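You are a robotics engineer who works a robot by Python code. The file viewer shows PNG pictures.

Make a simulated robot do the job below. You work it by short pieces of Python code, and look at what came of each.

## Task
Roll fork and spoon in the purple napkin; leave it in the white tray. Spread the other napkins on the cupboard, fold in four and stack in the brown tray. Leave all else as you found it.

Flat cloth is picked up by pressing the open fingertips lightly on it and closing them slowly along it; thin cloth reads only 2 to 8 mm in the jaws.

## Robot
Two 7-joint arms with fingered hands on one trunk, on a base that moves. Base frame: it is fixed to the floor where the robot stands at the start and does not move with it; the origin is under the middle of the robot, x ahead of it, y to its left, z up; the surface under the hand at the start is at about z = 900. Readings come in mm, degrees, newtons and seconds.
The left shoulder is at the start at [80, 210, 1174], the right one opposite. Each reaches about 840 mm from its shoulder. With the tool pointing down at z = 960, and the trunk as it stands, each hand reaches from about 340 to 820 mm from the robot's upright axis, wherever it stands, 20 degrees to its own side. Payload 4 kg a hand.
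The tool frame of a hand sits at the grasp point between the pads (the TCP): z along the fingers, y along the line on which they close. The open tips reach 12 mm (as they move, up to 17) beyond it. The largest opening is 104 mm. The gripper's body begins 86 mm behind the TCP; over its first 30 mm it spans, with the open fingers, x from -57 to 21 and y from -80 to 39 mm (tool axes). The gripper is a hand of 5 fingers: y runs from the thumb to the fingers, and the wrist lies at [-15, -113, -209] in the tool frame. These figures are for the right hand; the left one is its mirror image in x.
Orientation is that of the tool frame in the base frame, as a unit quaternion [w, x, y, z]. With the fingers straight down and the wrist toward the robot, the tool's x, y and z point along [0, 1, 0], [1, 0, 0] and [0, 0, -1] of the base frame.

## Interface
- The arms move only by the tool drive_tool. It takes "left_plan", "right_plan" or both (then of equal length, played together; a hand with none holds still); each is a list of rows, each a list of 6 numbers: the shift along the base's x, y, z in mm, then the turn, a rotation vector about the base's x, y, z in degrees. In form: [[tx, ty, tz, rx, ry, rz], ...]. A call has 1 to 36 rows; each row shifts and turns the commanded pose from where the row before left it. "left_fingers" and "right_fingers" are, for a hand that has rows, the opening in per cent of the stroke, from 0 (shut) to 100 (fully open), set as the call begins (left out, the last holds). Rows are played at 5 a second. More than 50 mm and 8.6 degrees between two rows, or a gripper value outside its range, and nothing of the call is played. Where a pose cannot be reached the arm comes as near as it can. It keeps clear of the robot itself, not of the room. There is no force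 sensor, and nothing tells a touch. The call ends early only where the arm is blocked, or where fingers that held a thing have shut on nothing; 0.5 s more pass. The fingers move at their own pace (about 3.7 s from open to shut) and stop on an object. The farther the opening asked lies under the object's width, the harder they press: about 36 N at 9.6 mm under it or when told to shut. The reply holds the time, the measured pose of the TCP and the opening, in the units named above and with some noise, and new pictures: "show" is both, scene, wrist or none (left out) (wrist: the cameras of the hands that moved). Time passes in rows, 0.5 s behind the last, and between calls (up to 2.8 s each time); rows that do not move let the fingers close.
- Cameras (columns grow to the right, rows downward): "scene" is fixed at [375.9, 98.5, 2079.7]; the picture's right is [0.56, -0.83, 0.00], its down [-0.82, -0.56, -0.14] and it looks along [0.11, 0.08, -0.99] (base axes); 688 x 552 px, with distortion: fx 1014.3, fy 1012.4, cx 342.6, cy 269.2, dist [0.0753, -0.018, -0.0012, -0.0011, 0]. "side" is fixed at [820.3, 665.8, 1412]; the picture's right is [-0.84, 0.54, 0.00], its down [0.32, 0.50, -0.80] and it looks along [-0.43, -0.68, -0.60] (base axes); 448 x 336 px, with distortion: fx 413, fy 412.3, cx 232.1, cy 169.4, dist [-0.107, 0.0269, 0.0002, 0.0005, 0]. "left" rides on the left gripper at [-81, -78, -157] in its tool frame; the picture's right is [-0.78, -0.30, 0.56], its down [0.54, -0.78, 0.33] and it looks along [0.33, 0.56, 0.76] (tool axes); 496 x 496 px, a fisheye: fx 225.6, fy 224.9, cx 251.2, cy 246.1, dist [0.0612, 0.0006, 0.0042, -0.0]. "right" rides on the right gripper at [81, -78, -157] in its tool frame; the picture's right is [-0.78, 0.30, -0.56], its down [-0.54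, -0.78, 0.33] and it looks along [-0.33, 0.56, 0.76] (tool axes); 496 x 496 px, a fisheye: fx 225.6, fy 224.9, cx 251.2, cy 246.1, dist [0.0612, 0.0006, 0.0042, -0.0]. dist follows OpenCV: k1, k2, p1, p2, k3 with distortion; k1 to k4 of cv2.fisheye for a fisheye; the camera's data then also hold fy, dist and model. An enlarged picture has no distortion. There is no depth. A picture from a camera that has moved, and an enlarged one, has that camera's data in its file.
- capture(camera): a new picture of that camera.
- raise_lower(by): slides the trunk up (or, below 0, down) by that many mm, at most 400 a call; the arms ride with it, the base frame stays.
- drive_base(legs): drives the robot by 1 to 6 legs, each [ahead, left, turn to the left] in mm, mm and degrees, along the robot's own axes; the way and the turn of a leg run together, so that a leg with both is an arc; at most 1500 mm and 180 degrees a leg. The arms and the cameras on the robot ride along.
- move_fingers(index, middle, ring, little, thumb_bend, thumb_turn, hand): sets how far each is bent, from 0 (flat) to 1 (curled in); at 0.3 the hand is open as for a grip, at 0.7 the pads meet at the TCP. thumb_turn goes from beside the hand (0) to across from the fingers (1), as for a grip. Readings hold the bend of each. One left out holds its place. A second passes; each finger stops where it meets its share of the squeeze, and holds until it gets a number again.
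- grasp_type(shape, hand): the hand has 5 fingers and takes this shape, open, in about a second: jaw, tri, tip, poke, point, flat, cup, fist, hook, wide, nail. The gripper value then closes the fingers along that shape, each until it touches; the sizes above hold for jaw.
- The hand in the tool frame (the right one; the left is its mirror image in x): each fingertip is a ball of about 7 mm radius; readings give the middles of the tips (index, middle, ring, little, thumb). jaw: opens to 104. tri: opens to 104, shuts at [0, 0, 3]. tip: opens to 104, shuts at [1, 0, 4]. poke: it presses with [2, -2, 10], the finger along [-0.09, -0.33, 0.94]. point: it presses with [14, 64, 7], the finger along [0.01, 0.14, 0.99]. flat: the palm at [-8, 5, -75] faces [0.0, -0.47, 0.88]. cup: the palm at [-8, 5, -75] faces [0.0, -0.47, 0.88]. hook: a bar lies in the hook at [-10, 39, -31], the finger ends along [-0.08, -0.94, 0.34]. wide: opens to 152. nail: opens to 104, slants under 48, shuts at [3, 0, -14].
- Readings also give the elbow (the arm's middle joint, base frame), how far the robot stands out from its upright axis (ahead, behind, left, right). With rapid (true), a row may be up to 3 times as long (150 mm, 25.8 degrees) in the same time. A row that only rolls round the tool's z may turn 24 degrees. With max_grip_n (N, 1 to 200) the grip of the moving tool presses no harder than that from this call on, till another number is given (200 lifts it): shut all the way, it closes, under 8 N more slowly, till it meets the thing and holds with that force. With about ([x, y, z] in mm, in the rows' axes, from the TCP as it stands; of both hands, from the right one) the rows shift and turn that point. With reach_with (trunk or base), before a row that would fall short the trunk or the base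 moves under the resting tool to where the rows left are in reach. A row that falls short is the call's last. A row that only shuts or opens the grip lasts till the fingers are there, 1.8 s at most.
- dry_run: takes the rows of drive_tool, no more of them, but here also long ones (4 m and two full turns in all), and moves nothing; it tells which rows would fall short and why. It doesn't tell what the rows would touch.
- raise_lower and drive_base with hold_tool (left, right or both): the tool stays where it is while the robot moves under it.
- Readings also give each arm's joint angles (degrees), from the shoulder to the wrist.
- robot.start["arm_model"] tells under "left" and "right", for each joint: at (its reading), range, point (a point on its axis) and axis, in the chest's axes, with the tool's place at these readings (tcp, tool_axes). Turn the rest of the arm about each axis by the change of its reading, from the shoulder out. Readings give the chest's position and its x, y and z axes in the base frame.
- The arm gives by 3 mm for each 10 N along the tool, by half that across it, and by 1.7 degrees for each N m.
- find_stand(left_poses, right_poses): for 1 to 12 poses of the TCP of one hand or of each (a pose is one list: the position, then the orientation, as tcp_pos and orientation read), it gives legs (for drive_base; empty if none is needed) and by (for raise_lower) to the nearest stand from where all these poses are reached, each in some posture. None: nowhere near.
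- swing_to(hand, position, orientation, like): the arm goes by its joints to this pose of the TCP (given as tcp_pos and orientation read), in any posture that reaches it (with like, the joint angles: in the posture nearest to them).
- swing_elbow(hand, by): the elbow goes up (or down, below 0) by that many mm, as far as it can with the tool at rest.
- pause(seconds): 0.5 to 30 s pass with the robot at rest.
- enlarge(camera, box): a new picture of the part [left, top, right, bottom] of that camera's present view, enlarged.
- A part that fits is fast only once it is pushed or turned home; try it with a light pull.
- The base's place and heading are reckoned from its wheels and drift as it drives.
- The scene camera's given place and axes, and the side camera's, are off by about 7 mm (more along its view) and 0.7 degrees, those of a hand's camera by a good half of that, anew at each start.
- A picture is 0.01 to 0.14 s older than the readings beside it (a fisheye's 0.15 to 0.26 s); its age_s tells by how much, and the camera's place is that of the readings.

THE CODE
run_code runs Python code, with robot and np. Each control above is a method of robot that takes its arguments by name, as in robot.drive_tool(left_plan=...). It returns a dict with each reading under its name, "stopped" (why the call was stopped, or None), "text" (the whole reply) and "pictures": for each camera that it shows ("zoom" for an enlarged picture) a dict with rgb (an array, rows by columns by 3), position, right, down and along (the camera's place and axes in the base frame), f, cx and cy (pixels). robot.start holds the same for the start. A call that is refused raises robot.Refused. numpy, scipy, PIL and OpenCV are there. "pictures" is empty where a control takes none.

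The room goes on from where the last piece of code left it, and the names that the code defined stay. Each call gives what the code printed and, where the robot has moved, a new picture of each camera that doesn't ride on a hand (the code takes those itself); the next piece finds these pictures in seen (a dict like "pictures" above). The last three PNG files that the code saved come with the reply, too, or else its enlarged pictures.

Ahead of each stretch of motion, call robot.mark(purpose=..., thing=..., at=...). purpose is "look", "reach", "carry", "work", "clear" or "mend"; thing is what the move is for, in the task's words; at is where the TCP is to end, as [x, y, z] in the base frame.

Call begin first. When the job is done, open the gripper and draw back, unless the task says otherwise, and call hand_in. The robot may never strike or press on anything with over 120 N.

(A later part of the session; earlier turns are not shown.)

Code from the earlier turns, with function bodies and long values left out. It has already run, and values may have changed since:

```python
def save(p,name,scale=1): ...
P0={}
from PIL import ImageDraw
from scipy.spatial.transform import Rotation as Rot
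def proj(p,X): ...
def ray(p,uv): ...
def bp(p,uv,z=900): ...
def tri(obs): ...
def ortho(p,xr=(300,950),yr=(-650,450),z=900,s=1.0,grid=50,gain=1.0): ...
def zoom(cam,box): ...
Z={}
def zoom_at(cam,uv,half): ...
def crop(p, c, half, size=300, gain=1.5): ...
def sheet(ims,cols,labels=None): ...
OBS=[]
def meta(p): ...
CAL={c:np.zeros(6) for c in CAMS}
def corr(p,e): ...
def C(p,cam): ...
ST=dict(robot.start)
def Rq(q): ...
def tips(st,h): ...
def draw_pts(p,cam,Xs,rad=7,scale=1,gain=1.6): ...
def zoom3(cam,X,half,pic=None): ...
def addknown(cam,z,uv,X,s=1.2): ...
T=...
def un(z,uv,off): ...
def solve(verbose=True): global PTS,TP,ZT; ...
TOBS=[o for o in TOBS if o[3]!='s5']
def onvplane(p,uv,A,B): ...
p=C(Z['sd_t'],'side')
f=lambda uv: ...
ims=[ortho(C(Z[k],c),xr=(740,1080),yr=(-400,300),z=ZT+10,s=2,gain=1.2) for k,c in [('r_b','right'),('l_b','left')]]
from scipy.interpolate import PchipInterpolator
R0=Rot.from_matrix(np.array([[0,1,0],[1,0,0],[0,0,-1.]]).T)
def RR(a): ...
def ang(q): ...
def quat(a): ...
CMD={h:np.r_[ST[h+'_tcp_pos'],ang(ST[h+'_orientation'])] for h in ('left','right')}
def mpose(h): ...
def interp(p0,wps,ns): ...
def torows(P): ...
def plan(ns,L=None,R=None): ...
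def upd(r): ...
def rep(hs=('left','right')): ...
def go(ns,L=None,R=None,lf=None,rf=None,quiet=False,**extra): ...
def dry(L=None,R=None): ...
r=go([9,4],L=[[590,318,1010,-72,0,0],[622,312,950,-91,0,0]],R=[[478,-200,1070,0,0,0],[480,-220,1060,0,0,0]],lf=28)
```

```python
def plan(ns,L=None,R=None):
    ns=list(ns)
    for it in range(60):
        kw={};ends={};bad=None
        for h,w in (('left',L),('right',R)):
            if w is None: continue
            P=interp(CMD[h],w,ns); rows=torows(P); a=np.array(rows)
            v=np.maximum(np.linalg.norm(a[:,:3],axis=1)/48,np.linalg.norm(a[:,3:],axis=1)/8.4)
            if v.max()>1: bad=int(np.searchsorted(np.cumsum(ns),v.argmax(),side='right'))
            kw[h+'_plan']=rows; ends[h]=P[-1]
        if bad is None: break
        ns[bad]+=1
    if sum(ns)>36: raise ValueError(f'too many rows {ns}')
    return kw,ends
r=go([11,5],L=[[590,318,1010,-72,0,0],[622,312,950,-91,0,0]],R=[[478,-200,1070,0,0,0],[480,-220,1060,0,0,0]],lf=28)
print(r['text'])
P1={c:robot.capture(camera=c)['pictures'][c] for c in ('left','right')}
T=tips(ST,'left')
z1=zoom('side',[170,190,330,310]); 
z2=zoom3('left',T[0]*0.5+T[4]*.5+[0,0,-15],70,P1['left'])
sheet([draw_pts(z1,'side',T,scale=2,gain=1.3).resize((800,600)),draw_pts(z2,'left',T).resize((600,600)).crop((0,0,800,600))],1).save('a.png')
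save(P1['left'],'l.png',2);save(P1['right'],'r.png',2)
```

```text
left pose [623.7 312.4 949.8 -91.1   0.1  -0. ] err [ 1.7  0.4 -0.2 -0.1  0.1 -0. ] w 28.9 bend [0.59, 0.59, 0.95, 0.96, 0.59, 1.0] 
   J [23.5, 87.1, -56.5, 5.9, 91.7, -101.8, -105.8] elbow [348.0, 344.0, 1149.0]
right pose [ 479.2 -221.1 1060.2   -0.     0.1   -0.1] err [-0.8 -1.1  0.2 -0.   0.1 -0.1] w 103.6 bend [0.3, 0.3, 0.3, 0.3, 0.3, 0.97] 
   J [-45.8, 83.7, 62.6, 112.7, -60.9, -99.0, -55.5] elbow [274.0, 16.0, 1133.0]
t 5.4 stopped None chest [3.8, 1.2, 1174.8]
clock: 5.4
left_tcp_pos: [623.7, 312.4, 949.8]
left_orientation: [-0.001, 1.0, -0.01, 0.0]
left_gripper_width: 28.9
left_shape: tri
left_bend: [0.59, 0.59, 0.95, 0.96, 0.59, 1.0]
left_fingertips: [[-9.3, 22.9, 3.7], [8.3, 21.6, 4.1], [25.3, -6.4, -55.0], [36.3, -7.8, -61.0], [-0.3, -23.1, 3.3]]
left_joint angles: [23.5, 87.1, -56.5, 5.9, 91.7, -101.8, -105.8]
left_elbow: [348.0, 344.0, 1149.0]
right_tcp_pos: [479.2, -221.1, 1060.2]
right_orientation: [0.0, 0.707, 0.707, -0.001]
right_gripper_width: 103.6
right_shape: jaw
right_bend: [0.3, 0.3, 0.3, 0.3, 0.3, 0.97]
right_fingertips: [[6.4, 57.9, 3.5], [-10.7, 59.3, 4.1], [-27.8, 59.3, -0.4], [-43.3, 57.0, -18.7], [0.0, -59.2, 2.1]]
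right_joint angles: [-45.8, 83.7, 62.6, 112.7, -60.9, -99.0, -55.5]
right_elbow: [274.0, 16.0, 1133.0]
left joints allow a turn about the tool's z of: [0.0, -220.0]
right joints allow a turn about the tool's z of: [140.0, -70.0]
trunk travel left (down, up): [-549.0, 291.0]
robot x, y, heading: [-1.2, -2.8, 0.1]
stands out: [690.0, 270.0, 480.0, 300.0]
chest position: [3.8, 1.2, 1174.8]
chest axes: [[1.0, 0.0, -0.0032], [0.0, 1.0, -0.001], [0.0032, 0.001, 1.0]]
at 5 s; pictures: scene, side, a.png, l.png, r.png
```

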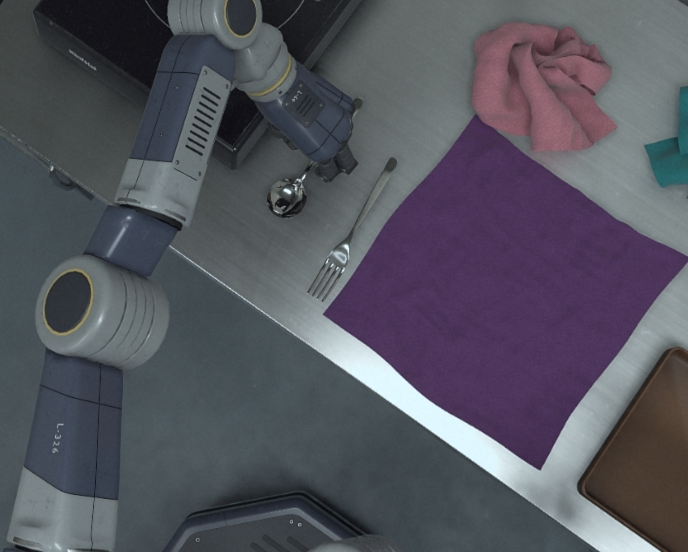

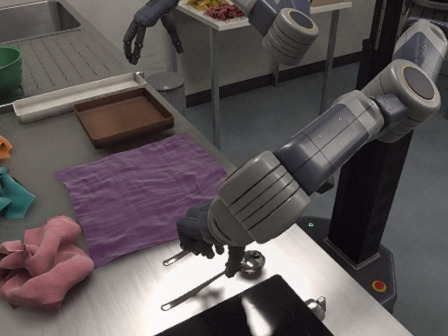

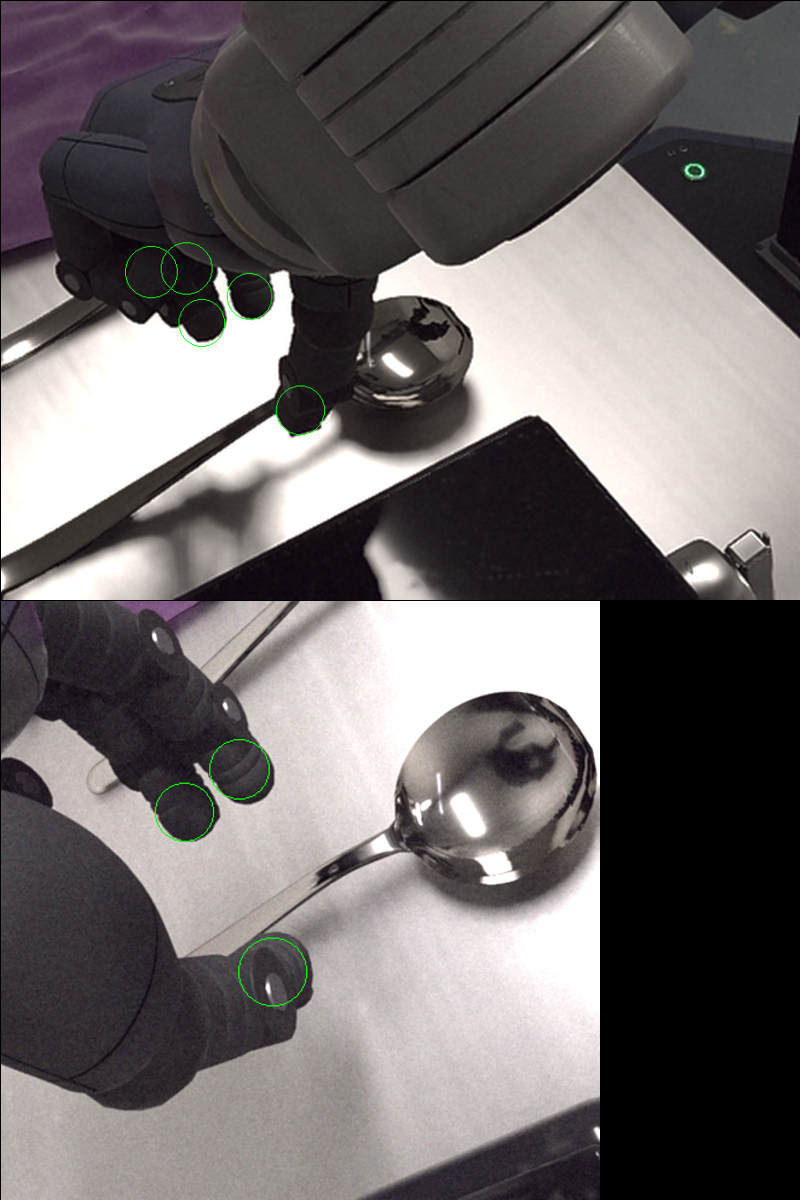

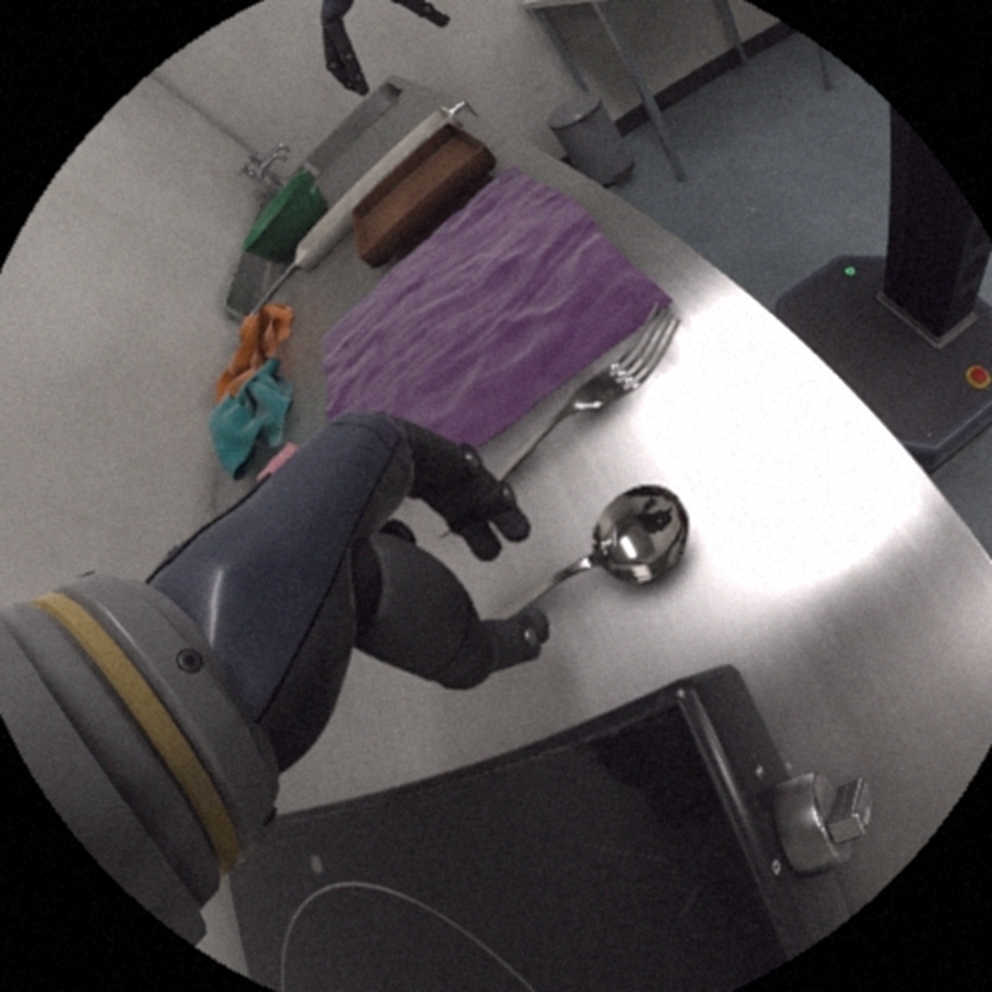

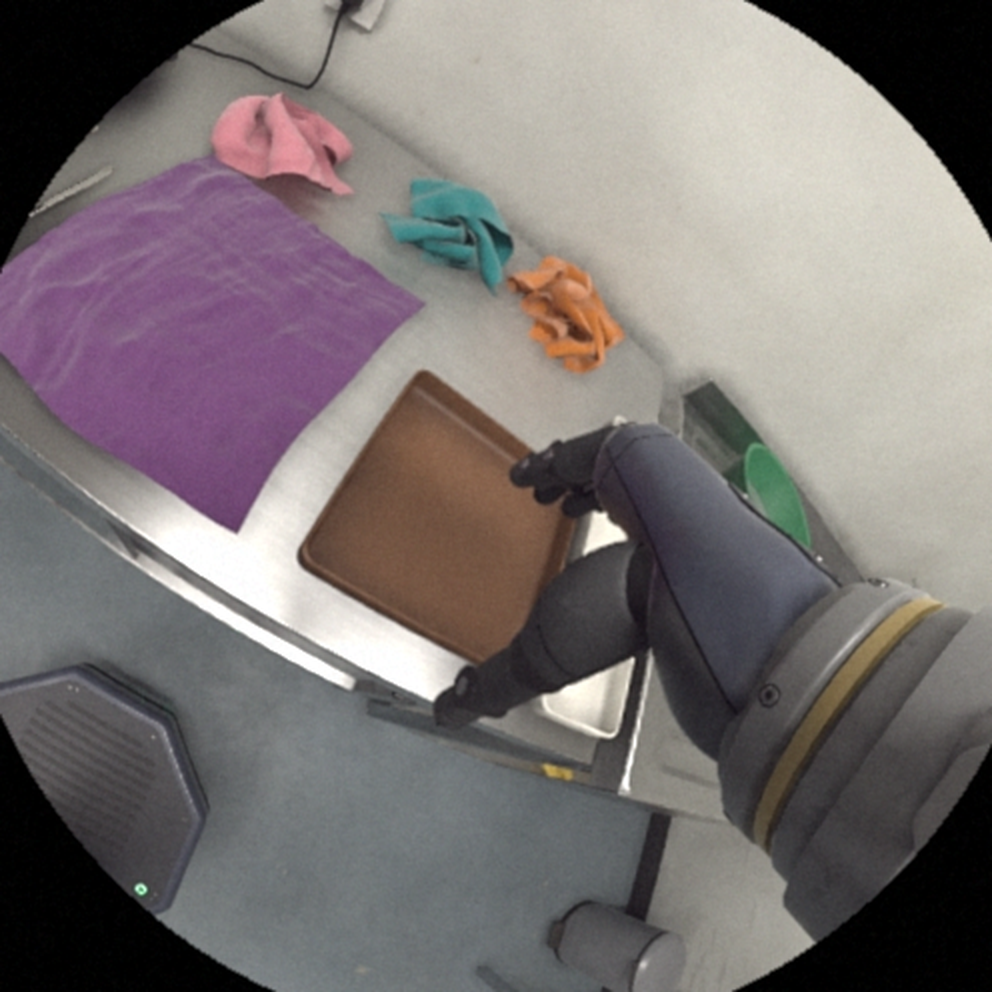

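```python
P1['scene']=seen['scene'];P1['side']=seen['side']
def toolpt(n,h): return np.array(ST[h+'_tcp_pos'])+Rq(ST[h+'_orientation']).apply(PTS[n]*np.array([1 if h=='right' else -1,1,1]))
CZ=[];ims=[];labs=[]
def look(cam,X,name,pic,half=None,hp=50,gain=1.5):
    z=zoom3(cam,X,half or {'scene':57,'side':37,'left':41,'right':41}[cam],pic); c=proj(C(z,cam),X)
    CZ.append((cam,name,z,c,hp)); im=crop(z,c,hp,300,gain); d=ImageDraw.Draw(im); d.ellipse([147,147,153,153],outline=(0,255,0)); ims.append(im); labs.append(f'{len(ims)-1} {cam} {name}')
for n in ['A','C','D','fe']: look('left',PTS[n],n,P1['left'])
for n in ['B','C','D','fe']: look('right',PTS[n],n,P1['right'])
look('scene',PTS['D'],'D',P1['scene'])
look('scene',sum(toolpt('s%d'%i,'left') for i in (1,2,3,4))/4,'scr',P1['scene'],hp=150)
look('left',np.array([599,312,918.]),'neck',P1['left'],hp=100)
look('scene',np.array([599,312,918.]),'neck',P1['scene'],hp=100)
sheet(ims,4,labs).save('a.png')
```

```text
at 5 s; pictures: a.png
```

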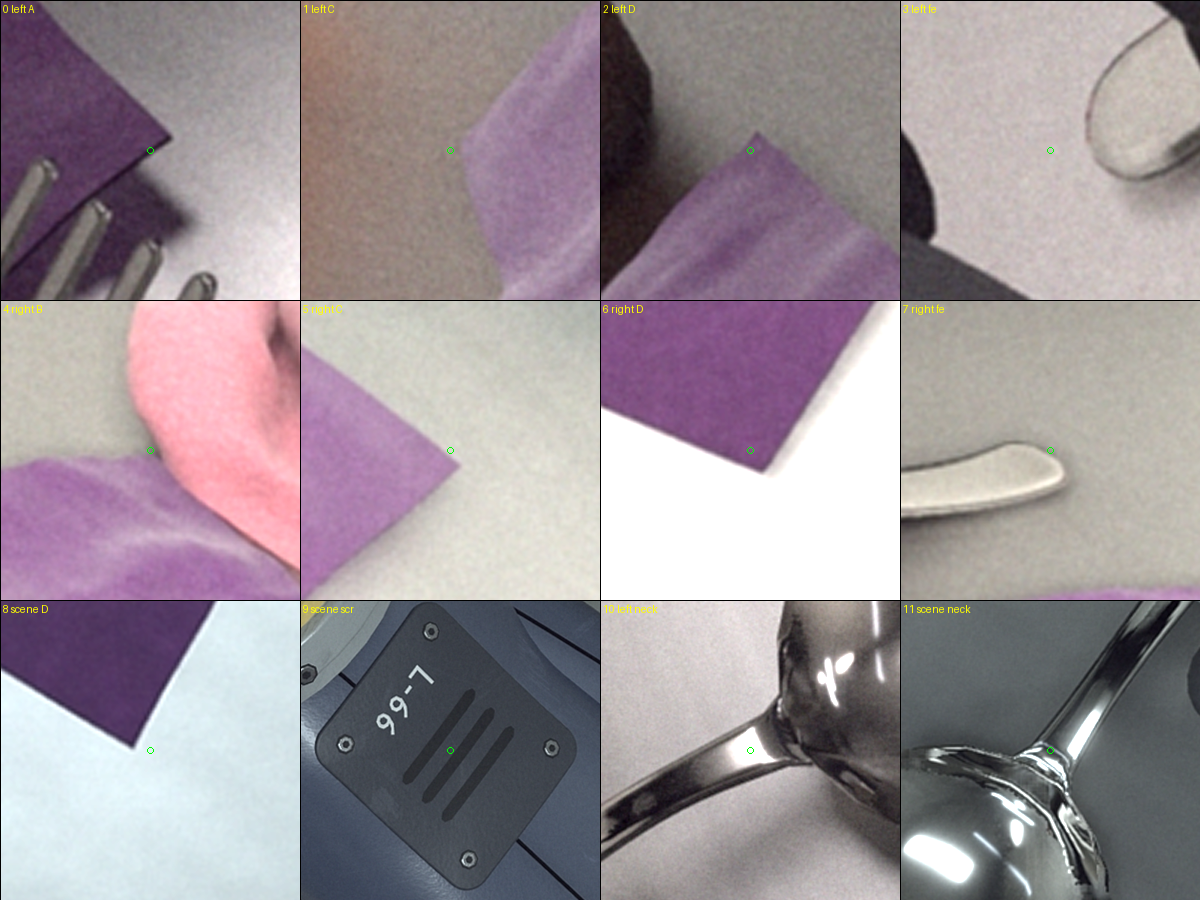

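```python
def pk(i,uv,cols=4):
    cam,name,z,c,hp=CZ[i]; u=np.array([uv[0]-300*(i%cols),uv[1]-300*(i//cols)],float)
    return cam,meta(z),c+(u-150)*hp/150,name
for i,uv in [(0,(172,138)),(1,(461,146)),(2,(757,130)),(3,(1098,163)),(5,(460,466)),(6,(763,472)),(7,(1052,455)),(8,(133,748)),(10,(790,733)),(11,(1043,770))]:
    o=pk(i,uv); OBS.append(o+(0.5 if o[3] in 'ABCD' else 0.8,))
for n,uv in [('s4',(431,631)),('s3',(345,744)),('s2',(551,747)),('s1',(468,859))]:
    o=pk(9,uv); TOBS.append((o[0],o[1],o[2],n,0.7,'left',np.array(ST['left_tcp_pos']),ST['left_orientation']))
OBS=[o[:4]+(2.0,) if o[3][0]=='k' else o for o in OBS]
ONT={k:3 for k in 'ABCD'}
np.set_printoptions(precision=2,suppress=True)
solve()
np.set_printoptions(precision=1,suppress=True)
p=C(Z['sd_f'],'side')
ps=C(Z['sc1'],'scene')
tine=bp(ps,(291,476),922); print('tine',tine)
for uv in [(80,540),(150,512),(250,450),(350,387),(420,336),(485,292),(545,262),(605,258),(755,120)]:
    print('fork',onvplane(p,(np.array(uv)+.5)/2-.5,PTS['fe'][:2],tine[:2]))
p=C(Z['sd_s'],'side')
for uv in [(70,1240),(150,1205),(250,1145),(350,1080),(450,1015),(530,965),(600,942)]:
    print('spoon',onvplane(p,(np.array([uv[0],uv[1]-666])+.5)/2-.5,PTS['se'][:2],PTS['neck'][:2]))
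```

```text
scene [  2.27 -10.71   6.38   1.23  -0.18  -0.31] [2.41 4.86 2.7  0.24 0.13 0.07]
side [-3.44 -2.94 -0.47 -0.11 -0.34  0.1 ] [2.06 1.85 1.93 0.14 0.15 0.12]
left [-1.76 -0.94 -0.35  0.11 -0.08  0.17] [0.89 1.01 1.01 0.14 0.1  0.09]
right [-1.03 -2.94 -9.23  0.16 -0.04 -0.13] [1.12 1.12 1.11 0.15 0.15 0.1 ]
ZT 901.4669934801932 1.3179142999124636 cost 23.12131691905737
A [483.3 201.3 905.9] [0.4 0.5 1.1]
B [785.6 188.  903.3] [0.9 0.6 1.4]
C [ 780.2 -115.   903.4] [0.9 0.9 1.4]
D [ 476.  -102.4  905.4] [0.6 0.8 1.3]
fe [687.6 236.1 903.8] [0.8 0.6 1.3]
neck [596.1 312.3 915.4] [0.8 0.8 2.5]
se [724.9 310.7 904.9] [1.  0.8 1.6]
s1 [  -0.6   -0.7 -118. ] [1.3 1.  6.7]
s2 [ -24.8   -0.8 -118.1] [1.5 1.  6.7]
s3 [  -0.6  -25.4 -136.2] [1.4 1.1 6.9]
s4 [ -25.   -25.4 -135.9] [1.5 1.1 6.8]
[('scene', 'A', 0.3), ('scene', 'B', 0.2), ('scene', 'fe', 0.6), ('scene', 'se', 0.7), ('side', 'A', 0.2), ('side', 'B', 0.2), ('side', 'C', 0.2), ('side', 'D', 0.2), ('side', 'fe', 1.0), ('side', 'se', 0.3), ('left', 'A', 0.2), ('left', 'B', 0.4), ('left', 'C', 0.2), ('left', 'fe', 0.3), ('left', 'se', 0.5), ('right', 'A', 0.4), ('right', 'B', 0.2), ('right', 'C', 0.4), ('right', 'D', 0.5), ('right', 'fe', 0.3), ('right', 'se', 0.1), ('side', 'k0', 0.6), ('side', 'k1', 1.6), ('side', 'k2', 0.7), ('side', 'k3', 1.7), ('side', 'k4', 1.7), ('side', 'k5', 2.0), ('left', 'k6', 2.3), ('left', 'k7', 2.1), ('right', 'k8', 0.5), ('right', 'k9', 0.6), ('right', 'k10', 0.3), ('right', 'k11', 2.8), ('left', 'A', 0.2), ('left', 'C', 0.2), ('left', 'D', 0.7), ('left', 'fe', 0.9), ('right', 'C', 0.7), ('right', 'D', 0.6), ('right', 'fe', 0.1), ('scene', 'D', 0.4), ('left', 'neck', 0.0), ('scene', 'neck', 0.0), ('scene', 's1', 0.2), ('scene', 's1', 0.2), ('scene', 's2', 0.1), ('scene', 's2', 0.1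), ('scene', 's3', 0.2), ('scene', 's3', 0.2), ('scene', 's4', 0.1), ('scene', 's4', 0.1), ('scene', 's4', 0.2), ('scene', 's3', 0.3), ('scene', 's2', 0.2), ('scene', 's1', 0.2)]
tine [493.9 216.9 922. ]
fork [684.1 235.7 903.7]
fork [666.8 234.  900.4]
fork [640.5 231.4 902.4]
fork [613.3 228.7 904.8]
fork [593.5 226.8 908.8]
fork [574.8 224.9 911.4]
fork [557.3 223.2 910.5]
fork [539.2 221.4 900.8]
fork [492.5 216.8 919.5]
spoon [722.1 310.7 903.6]
spoon [704.8 310.9 902.2]
spoon [682.2 311.2 905.4]
spoon [658.9 311.5 910.4]
spoon [635.1 311.8 915.4]
spoon [615.7 312.1 918.9]
spoon [598.3 312.3 915.3]
at 5 s; pictures: none, as the robot has not moved
```

```python
ZT=900.5
go([4],L=[[621,311.7,918,-91,0,0]],quiet=True)
go([6],L=[CMD['left']],lf=0,max_grip_n=12); print(ST['left_fingertips'])
robot.mark(purpose='carry',thing='spoon',at=[555,45,922])
go([4,6],L=[[619,310,945,-89,0,0],[600,240,985,-62,0,0]]); print(ST['left_fingertips'])
pl=robot.capture(camera='left')['pictures']['left']; save(pl,'l.png',2)
```

```text
left pose [622.4 312.6 917.8 -91.1   0.1  -0. ] err [ 1.4  0.9 -0.2 -0.1  0.1 -0. ] w 0.0 bend [0.71, 0.71, 1.0, 1.0, 0.72, 1.0] 
   J [23.2, 84.3, -56.1, 5.0, 90.7, -99.4, -108.1] elbow [347.0, 342.0, 1134.0]
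t 9.7 stopped None chest [3.8, 1.2, 1174.8]
[[-9.7, 1.5, 2.8], [9.6, 3.4, 2.2], [24.7, -5.9, -65.3], [37.0, -6.0, -69.9], [0.2, -4.5, 1.4]]
left pose [599.  238.9 986.  -62.1  -0.1  -0. ] err [-1.  -1.1  1.  -0.1 -0.1 -0. ] w 0.0 bend [0.7, 0.71, 1.0, 1.0, 0.7, 1.0] 
   J [42.0, 76.0, -59.0, 61.6, 89.7, -84.2, -47.9] elbow [283.0, 416.0, 1091.0]
t 13.0 stopped None chest [3.5, 1.2, 1173.5]
[[-8.2, 2.3, 4.5], [9.6, 1.3, 3.3], [24.5, -4.0, -66.5], [37.0, -6.0, -69.9], [0.1, -3.3, 2.3]]
at 13 s; pictures: scene, side, l.png
```

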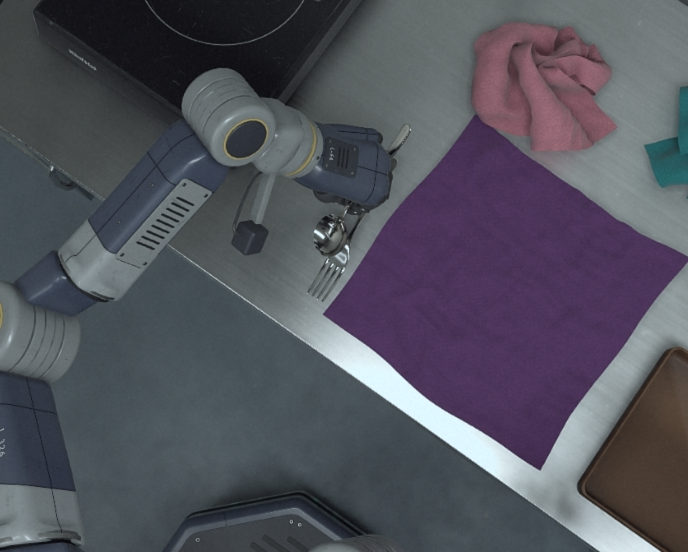

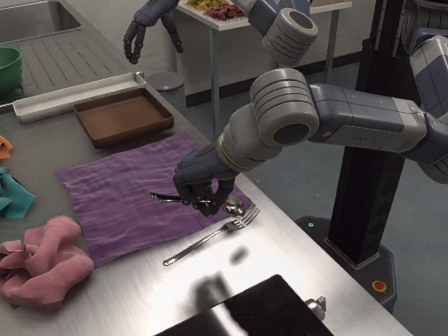

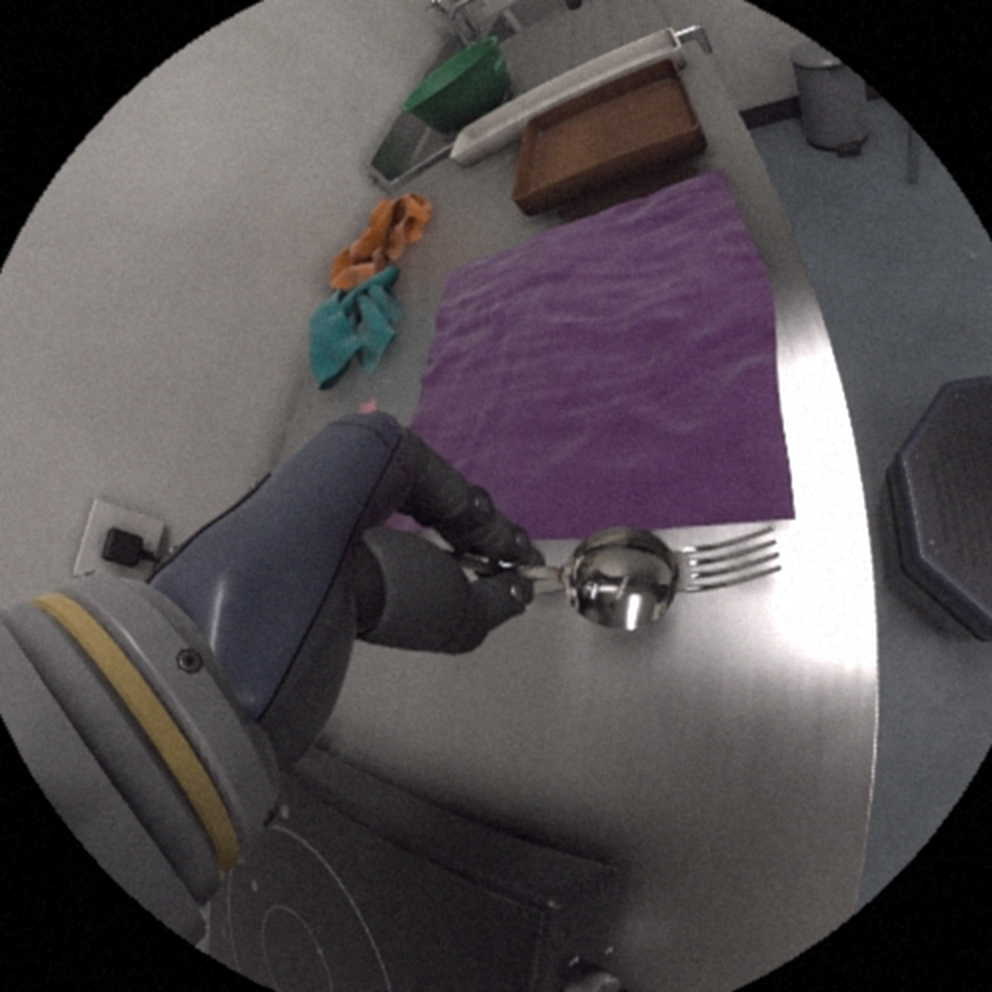

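```python
za=zoom('scene',[290,110,450,270]); zb=zoom('side',[140,150,270,250]); zc=zoom3('left',mpose('left')[:3],70,pl)
ims=[draw_pts(za,'scene',tips(ST,'left')),draw_pts(zb,'side',tips(ST,'left'),scale=1.5,gain=1.8),draw_pts(zc,'left',tips(ST,'left'),scale=1.0)]
for n,i in zip('abc',ims): i.save(n+'.png')
```

```text
at 13 s; pictures: a.png, b.png, c.png
```

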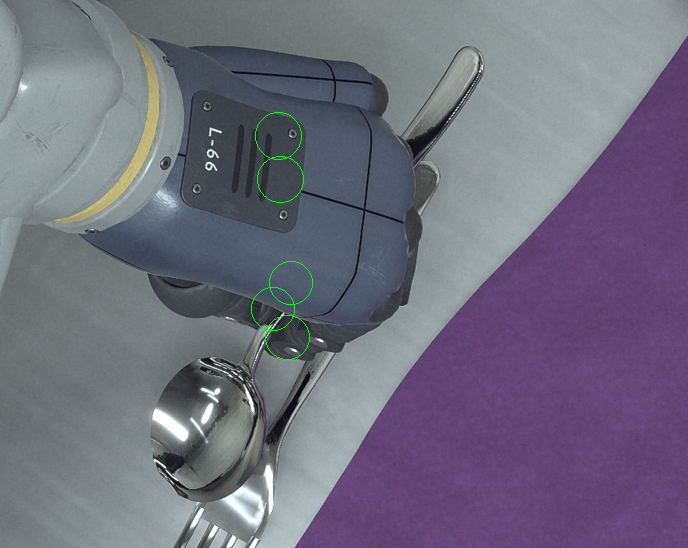

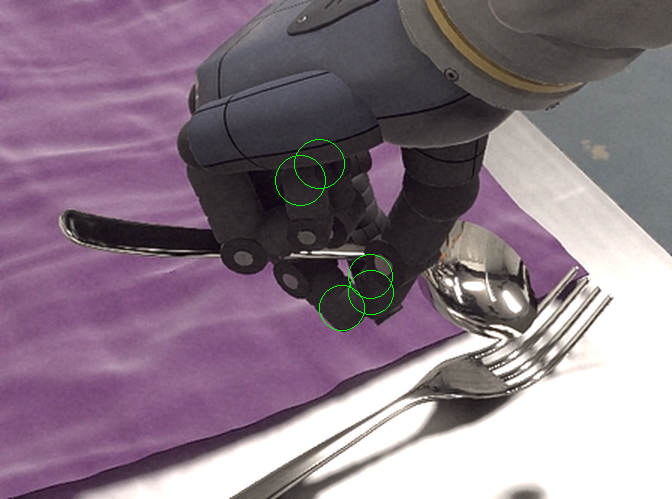

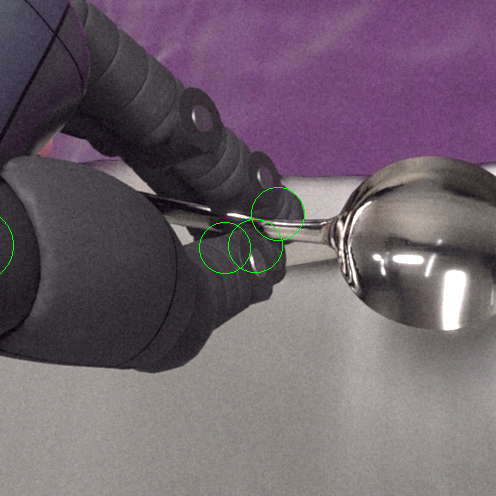

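```python
def tool(X,h): return Rq(ST[h+'_orientation']).inv().apply(np.array(X)-ST[h+'_tcp_pos'])
a,b,c=C(za,'scene'),C(zb,'side'),C(zc,'left')
e=tri([(a,(472,47)),(b,np.array((61,222))/1.5)]); n=tri([(a,(247,371)),(b,np.array((430,262))/1.5),(c,(333,234))]); t=tri([(a,(178,490)),(b,np.array((527,325))/1.5)])
for x in (e,n,t): print(x,tool(x[0],'left'))
SP=dict(end=tool(e[0],'left'),neck=tool(n[0],'left'),tip=tool(t[0],'left'))
for nme,uv in [('s4',(207,106)),('s3',(197,188)),('s2',(292,133)),('s1',(283,214))]:
    TOBS.append(('scene',meta(za),np.array(uv,float),nme,0.7,'left',np.array(ST['left_tcp_pos']),ST['left_orientation']))
```

```text
(array([ 688.3,  230.2, 1045.4]), [0.2, 0.2]) [ 74.8  49.6 -59.3]
(array([575.2, 238.4, 983.2]), [1.4, 1.2, 0.4]) [-21.3 -10.7   2.8]
(array([537.4, 239.4, 937.6]), [0.5, 0.5]) [-54.2 -29.3  48.4]
at 13 s; pictures: none, as the robot has not moved
```

```python
print(CMD, ST['clock'])
dry(L=[[585,130,990,-10,0,0],[573,33,975,31,0,0],[573,43,921,31,0,0]])
go([10,10],L=[[586,125,992,-14,0,0],[573,33,972,31,0,0]]); print(ST['left_fingertips'])
za=zoom('scene',[330,220,530,420]); zb=zoom('side',[110,110,270,230]); pl=robot.capture(camera='left')['pictures']['left']; zc=zoom3('left',mpose('left')[:3],80,pl)
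ims=[draw_pts(za,'scene',tips(ST,'left')),draw_pts(zb,'side',tips(ST,'left'),scale=1.5,gain=1.8),draw_pts(zc,'left',tips(ST,'left'),scale=1.0)]
for n,i in zip('abc',ims): i.save(n+'.png')
```

```text
{'left': array([600., 240., 985., -62.,   0.,   0.]), 'right': array([ 480., -220., 1060.,    0.,    0.,    0.])} 13.0
every row is in reach
left fingertips at the last pose, as now bent (base frame): [[578.0, 35.0, 918.0], [569.0, 51.0, 919.0], [556.0, 61.0, 988.0], [548.0, 71.0, 992.0], [568.0, 40.0, 920.0]]
left pose [571.7  31.6 972.7  31.1   0.2   0.1] err [-1.3 -1.4  0.7  0.1  0.2  0.1] w 0.0 bend [0.71, 0.71, 1.0, 1.0, 0.7, 1.0] 
   J [6.1, 78.2, -72.6, 77.0, 35.9, -106.0, 87.9] elbow [369.0, 260.0, 1107.0]
t 17.5 stopped None chest [3.6, 0.2, 1173.5]
[[-8.8, 0.0, 4.4], [8.9, 1.6, 3.2], [24.5, -4.0, -66.5], [37.0, -6.0, -69.9], [0.1, -3.3, 2.3]]
at 17 s; pictures: scene, side, a.png, b.png, c.png
```

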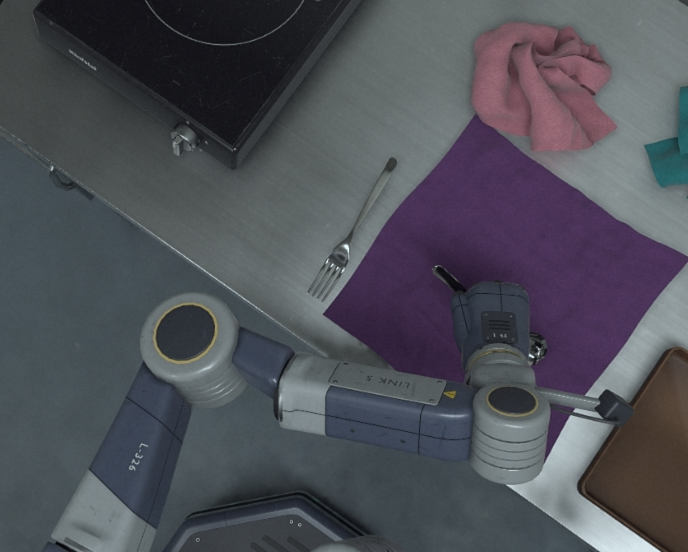

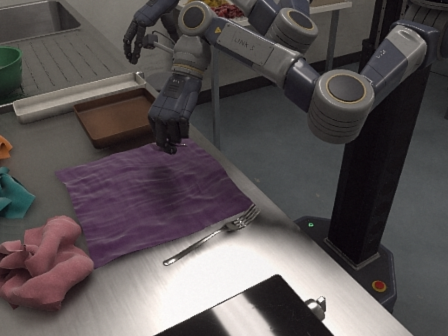

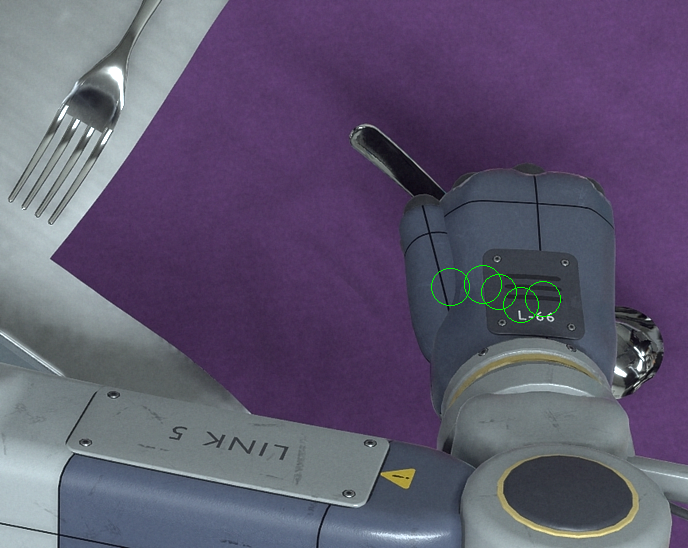

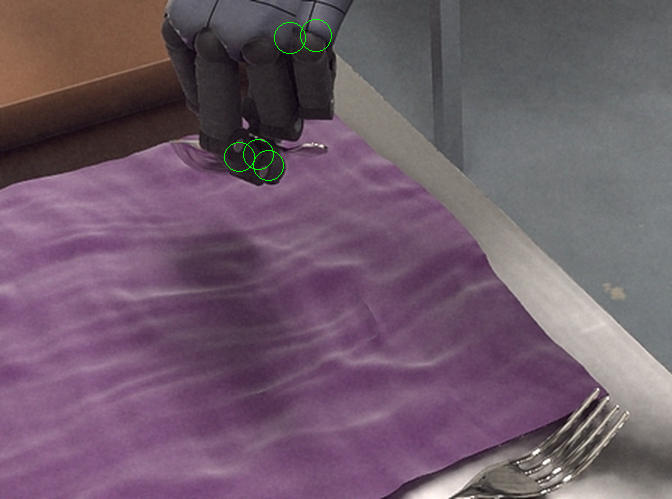

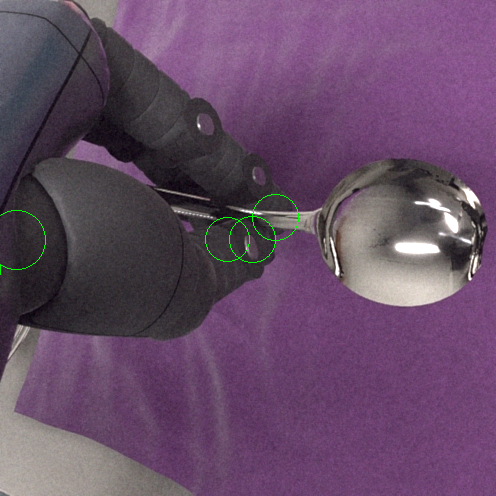

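```python
a,b,c=C(za,'scene'),C(zb,'side'),C(zc,'left')
e=tri([(a,(353,128)),(b,np.array((326,148))/1.5)]); t=tri([(a,(657,378)),(c,(487,234))])
for x in (e,t): print(x,tool(x[0],'left'))
print(np.linalg.norm(e[0]-t[0]), np.degrees(np.arctan2((e[0]-t[0])[1],(e[0]-t[0])[0])))
for nme,uv in [('s4',(502,323)),('s3',(571,327)),('s2',(497,259)),('s1',(565,263))]:
    TOBS.append(('scene',meta(za),np.array(uv,float),nme,0.7,'left',np.array(ST['left_tcp_pos']),ST['left_orientation']))
solve(False); print(ZT,CAL,PTS)
```

```text
(array([ 578.3,  124.5, 1029.9]), [1.5, 1.5]) [ 76.3  53.4 -57.2]
(array([578.3, -33.1, 948.5]), [0.5, 0.5]) [-58.9 -27.7  24.2]
177.38015672560448 90.0
901.2209644206239 {'scene': array([  2.5, -11. ,   6. ,   1.2,  -0.2,  -0.3]), 'side': array([-3.9, -2.9, -0.7, -0.1, -0.3,  0.1]), 'left': array([-1.9, -0.9, -0.4,  0.1, -0. ,  0.2]), 'right': array([-1. , -2.7, -9.2,  0.1, -0. , -0.1])} {'A': array([483.3, 201.1, 905.7]), 'B': array([785.8, 187.6, 903. ]), 'C': array([ 780.2, -115.5,  903.1]), 'D': array([ 475.8, -102.8,  905.2]), 'fe': array([687.7, 235.8, 903.5]), 'neck': array([596.3, 312.1, 914.8]), 'se': array([725. , 310.4, 904.5]), 's1': array([  -1.3,   -0.6, -115.2]), 's2': array([ -25.7,   -0.7, -115.3]), 's3': array([  -1.4,  -25.3, -133.4]), 's4': array([ -25.7,  -25.3, -133.5])}
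at 17 s; pictures: none, as the robot has not moved
```

```python
def WP(x,y,z,Rw):  # pose from a world rotation applied to R0
    return [x,y,z]+list(Rw.as_euler('ZYX',degrees=True))
E=lambda ax,a: Rot.from_euler(ax,a,degrees=True)
w=WP(573,42,918,E('x',-18)*E('z',31)); print(w)
go([6,3],L=[WP(573,40,932,E('x',-14)*E('z',31)),w])
robot.mark(purpose='clear',thing='spoon',at=[573,50,970])
go([4],L=[w],lf=28,quiet=True)
go([5],L=[WP(573,56,965,E('x',-12)*E('z',24))],quiet=True)
robot.mark(purpose='reach',thing='fork',at=[585,226,913])
go([11,5],L=[[580,190,985,-62,0,0],[584,226,942,-84.5,0,0]],lf=22)
pl=robot.capture(camera='left')['pictures']['left']; zc=zoom3('left',mpose('left')[:3]+[0,0,-20],80,pl)
zb=zoom('side',[140,170,290,280]); za=zoom('scene',[330,220,560,420])
ims=[draw_pts(za,'scene',tips(ST,'left')),draw_pts(zb,'side',tips(ST,'left'),scale=1.5,gain=1.3),draw_pts(zc,'left',tips(ST,'left'),scale=1.5,gain=1.2)]
for n,i in zip('abc',ims): i.save(n+'.png')
```

```text
[573, 42, 918, np.float64(29.745910802019004), np.float64(9.15788287105599), np.float64(-15.563080291658832)]
left pose [571.8  40.7 919.6  29.8   9.1 -15.6] err [-1.2 -1.3  1.6  0.1 -0.1 -0.1] w 0.0 bend [0.71, 0.71, 1.0, 1.0, 0.7, 1.0] 
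   J [19.0, 65.8, -70.6, 85.7, 35.4, -90.7, 90.8] elbow [330.0, 316.0, 1044.0]
t 20.3 stopped None chest [3.5, 0.4, 1173.1]
left pose [583.1 226.3 943.1 -84.3  -0.2  -0. ] err [-0.9  0.3  1.1  0.2 -0.2 -0. ] w 21.8 bend [0.61, 0.61, 0.95, 0.96, 0.61, 1.0] 
   J [37.4, 74.3, -61.2, 52.5, 95.5, -91.2, -72.3] elbow [297.0, 398.0, 1083.0]
t 28.2 stopped None chest [3.5, 1.2, 1173.3]
at 28 s; pictures: scene, side, a.png, b.png, c.png
```

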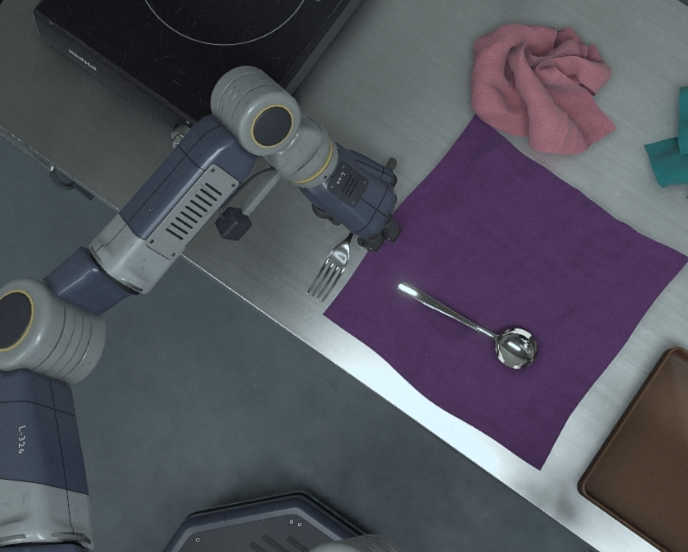

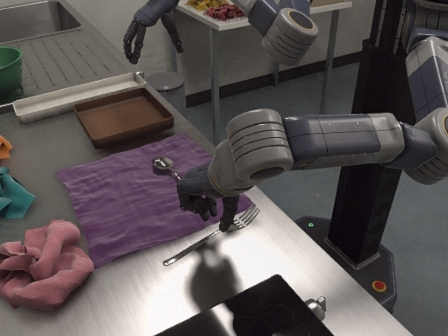

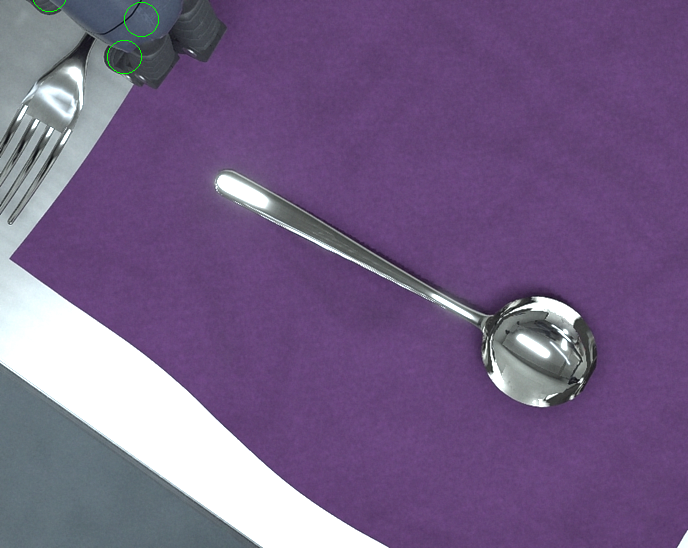

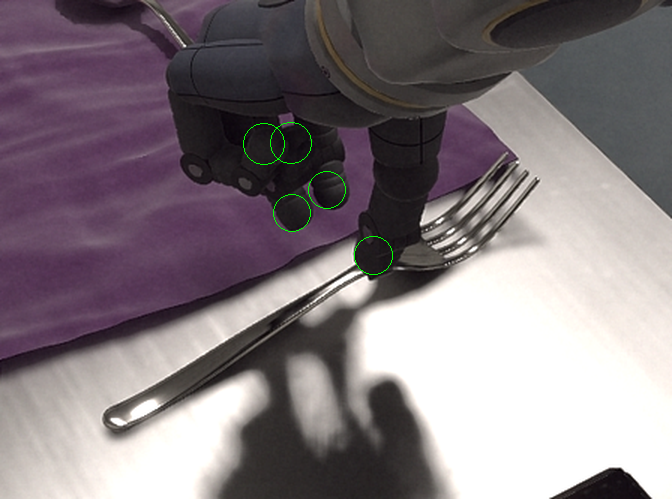

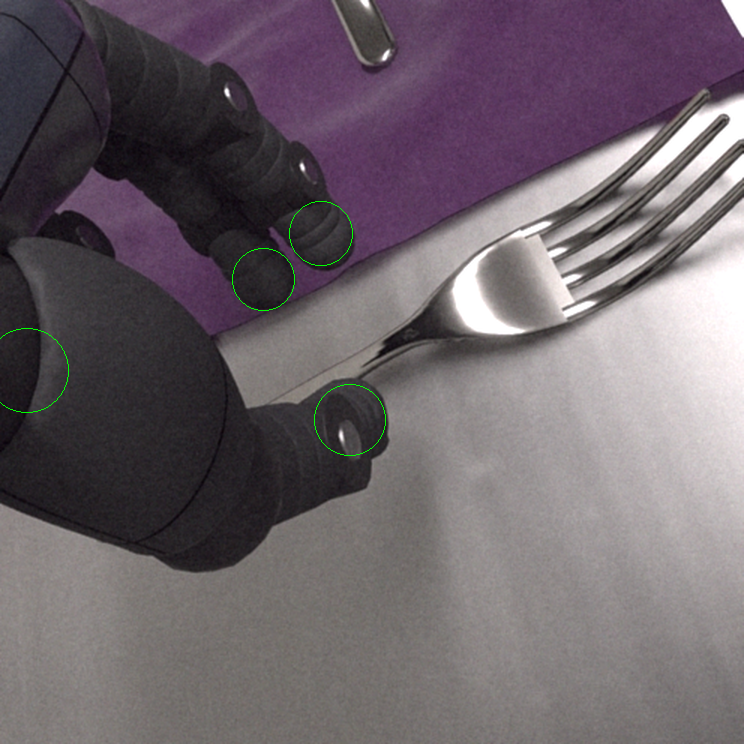

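```python
a=C(za,'scene')
sp_end=bp(a,(217,177),907); sp_bowl=bp(a,(540,351),914); print(sp_end,sp_bowl,np.degrees(np.arctan2(*(sp_end-sp_bowl)[[1,0]])))
go([5],L=[[587.5,226,911.5,-84.5,0,0]]); print(ST['left_fingertips'])
go([6],L=[CMD['left']],lf=0,max_grip_n=6); print(ST['left_fingertips'])
robot.mark(purpose='carry',thing='fork',at=[570,40,930])
go([5,5],L=[[587,225,942,-82,0,0],[583,190,968,-58,0,0]]); print(ST['left_fingertips'])
pl=robot.capture(camera='left')['pictures']['left']; zc=zoom3('left',mpose('left')[:3]+[-15,-10,0],90,pl)
zb=zoom('side',[130,140,290,260]); za=zoom('scene',[280,130,500,330])
ims=[draw_pts(za,'scene',tips(ST,'left')),draw_pts(zb,'side',tips(ST,'left'),scale=1.5,gain=1.5),draw_pts(zc,'left',tips(ST,'left'),scale=1.5,gain=1.3)]
for n,i in zip('abc',ims): i.save(n+'.png')
```

```text
[561.7 147.5 907. ] [576.   -5.3 914. ] 95.34056132868074
left pose [586.3 225.8 912.4 -84.3  -0.3  -0.1] err [-1.2 -0.2  0.9  0.2 -0.3 -0.1] w 21.8 bend [0.61, 0.61, 0.95, 0.96, 0.61, 1.0] 
   J [36.6, 71.5, -61.7, 50.6, 93.7, -89.1, -75.0] elbow [295.0, 392.0, 1069.0]
t 29.5 stopped None chest [3.6, 1.1, 1173.3]
[[-7.9, 19.4, 4.3], [9.6, 17.8, 4.8], [24.4, -7.4, -55.6], [35.9, -8.2, -62.2], [0.0, -20.8, 2.8]]
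left pose [586.5 225.8 912.8 -84.3  -0.2  -0. ] err [-1.  -0.2  1.3  0.2 -0.2 -0. ] w 0.0 bend [0.68, 0.7, 1.0, 1.0, 0.69, 1.0] 
   J [36.6, 71.5, -61.7, 50.5, 93.7, -89.1, -75.1] elbow [296.0, 392.0, 1069.0]
t 31.6 stopped None chest [3.4, 1.0, 1173.3]
[[-8.4, 5.1, 5.9], [8.4, 6.2, 4.7], [25.7, -7.5, -63.7], [35.8, -7.1, -68.7], [0.2, -10.5, 4.0]]
left pose [582.2 189.6 968.9 -58.1  -0.1   0.1] err [-0.8 -0.4  0.9 -0.1 -0.1  0.1] w 0.0 bend [0.68, 0.7, 1.0, 1.0, 0.7, 1.0] 
   J [42.2, 71.9, -62.3, 72.9, 84.5, -78.7, -35.0] elbow [277.0, 413.0, 1072.0]
t 34.1 stopped None chest [3.5, 1.1, 1173.9]
[[-8.4, 5.1, 5.9], [8.4, 6.2, 4.7], [24.3, -5.0, -64.1], [37.3, -5.7, -70.5], [-0.9, -11.1, 3.5]]
at 34 s; pictures: scene, side, a.png, b.png, c.png
```

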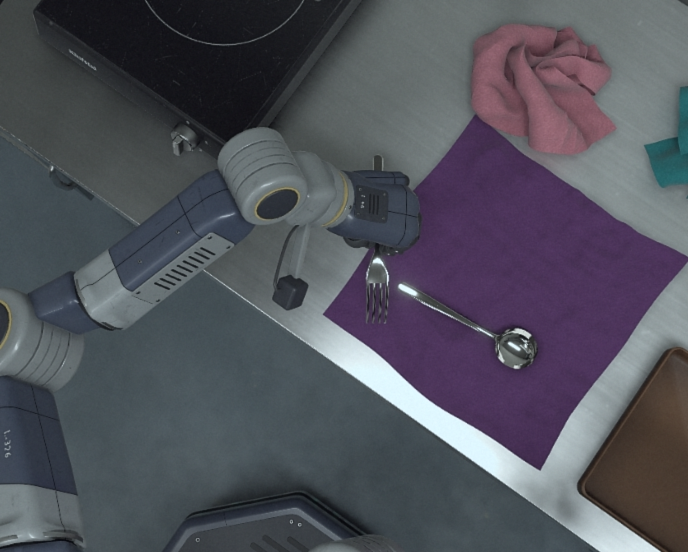

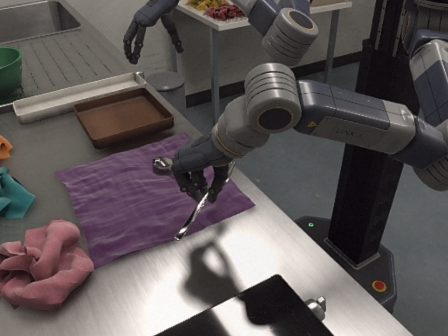

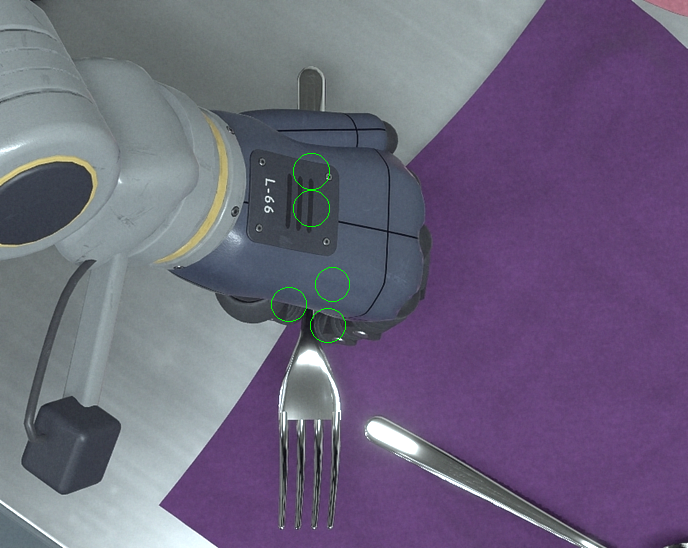

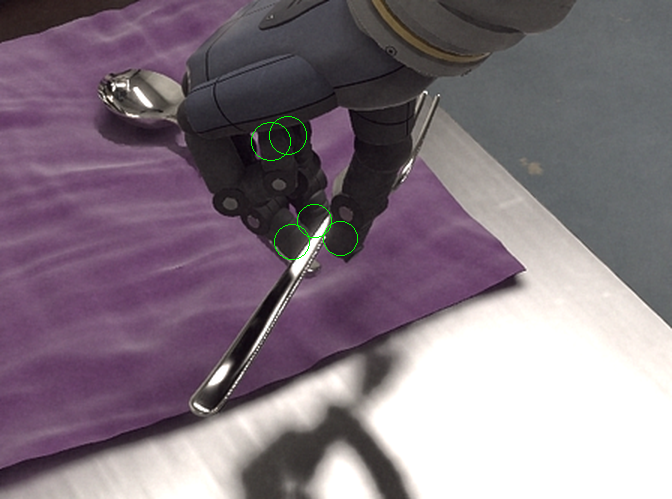

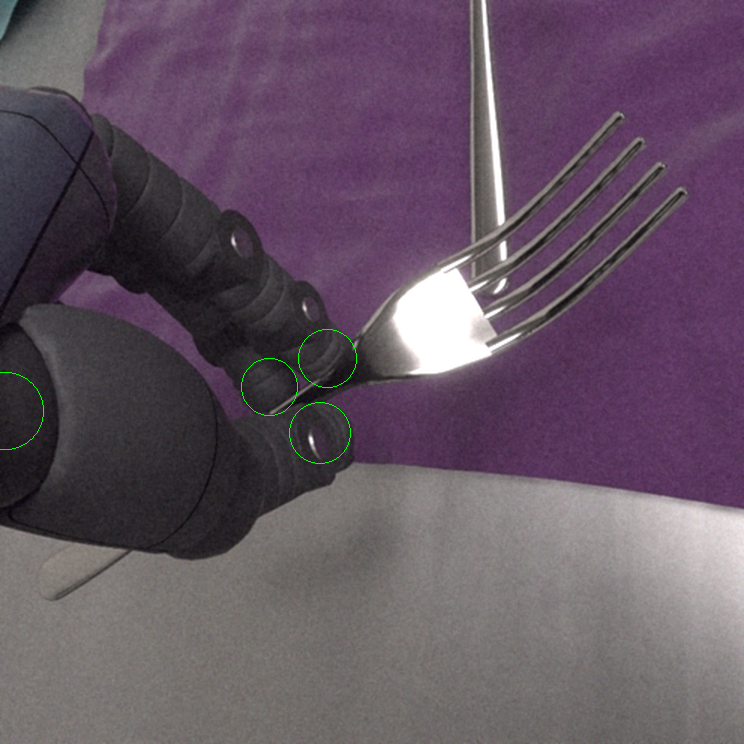

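```python
a,b,c=C(za,'scene'),C(zb,'side'),C(zc,'left')
e=tri([(a,(311,68)),(b,np.array((201,413))/1.5),(c,np.array((43,591))/1.5)]); t=tri([(a,(307,528)),(c,np.array((652,152))/1.5)]); hl=tri([(a,(310,419)),(c,np.array((476,304))/1.5)])
for x in (e,t,hl): print(x,tool(x[0],'left'))
FK=dict(end=tool(e[0],'left'),tine=tool(t[0],'left'),heel=tool(hl[0],'left'))
for nme,uv in [('s4',(262,162)),('s3',(259,227)),('s2',(328,176)),('s1',(326,241))]:
    TOBS.append(('scene',meta(za),np.array(uv,float),nme,0.7,'left',np.array(ST['left_tcp_pos']),ST['left_orientation']))
```

```text
(array([664. , 248.7, 958. ]), [1.0, 0.5, 0.7]) [100.7  -7.   11. ]
(array([503.4, 141.1, 976.1]), [0.3, 0.3]) [-92.5  -0.5  -7.3]
(array([542.8, 165.9, 959.1]), [0.5, 0.5]) [-46.   -0.7   9.7]
at 34 s; pictures: none, as the robot has not moved
```

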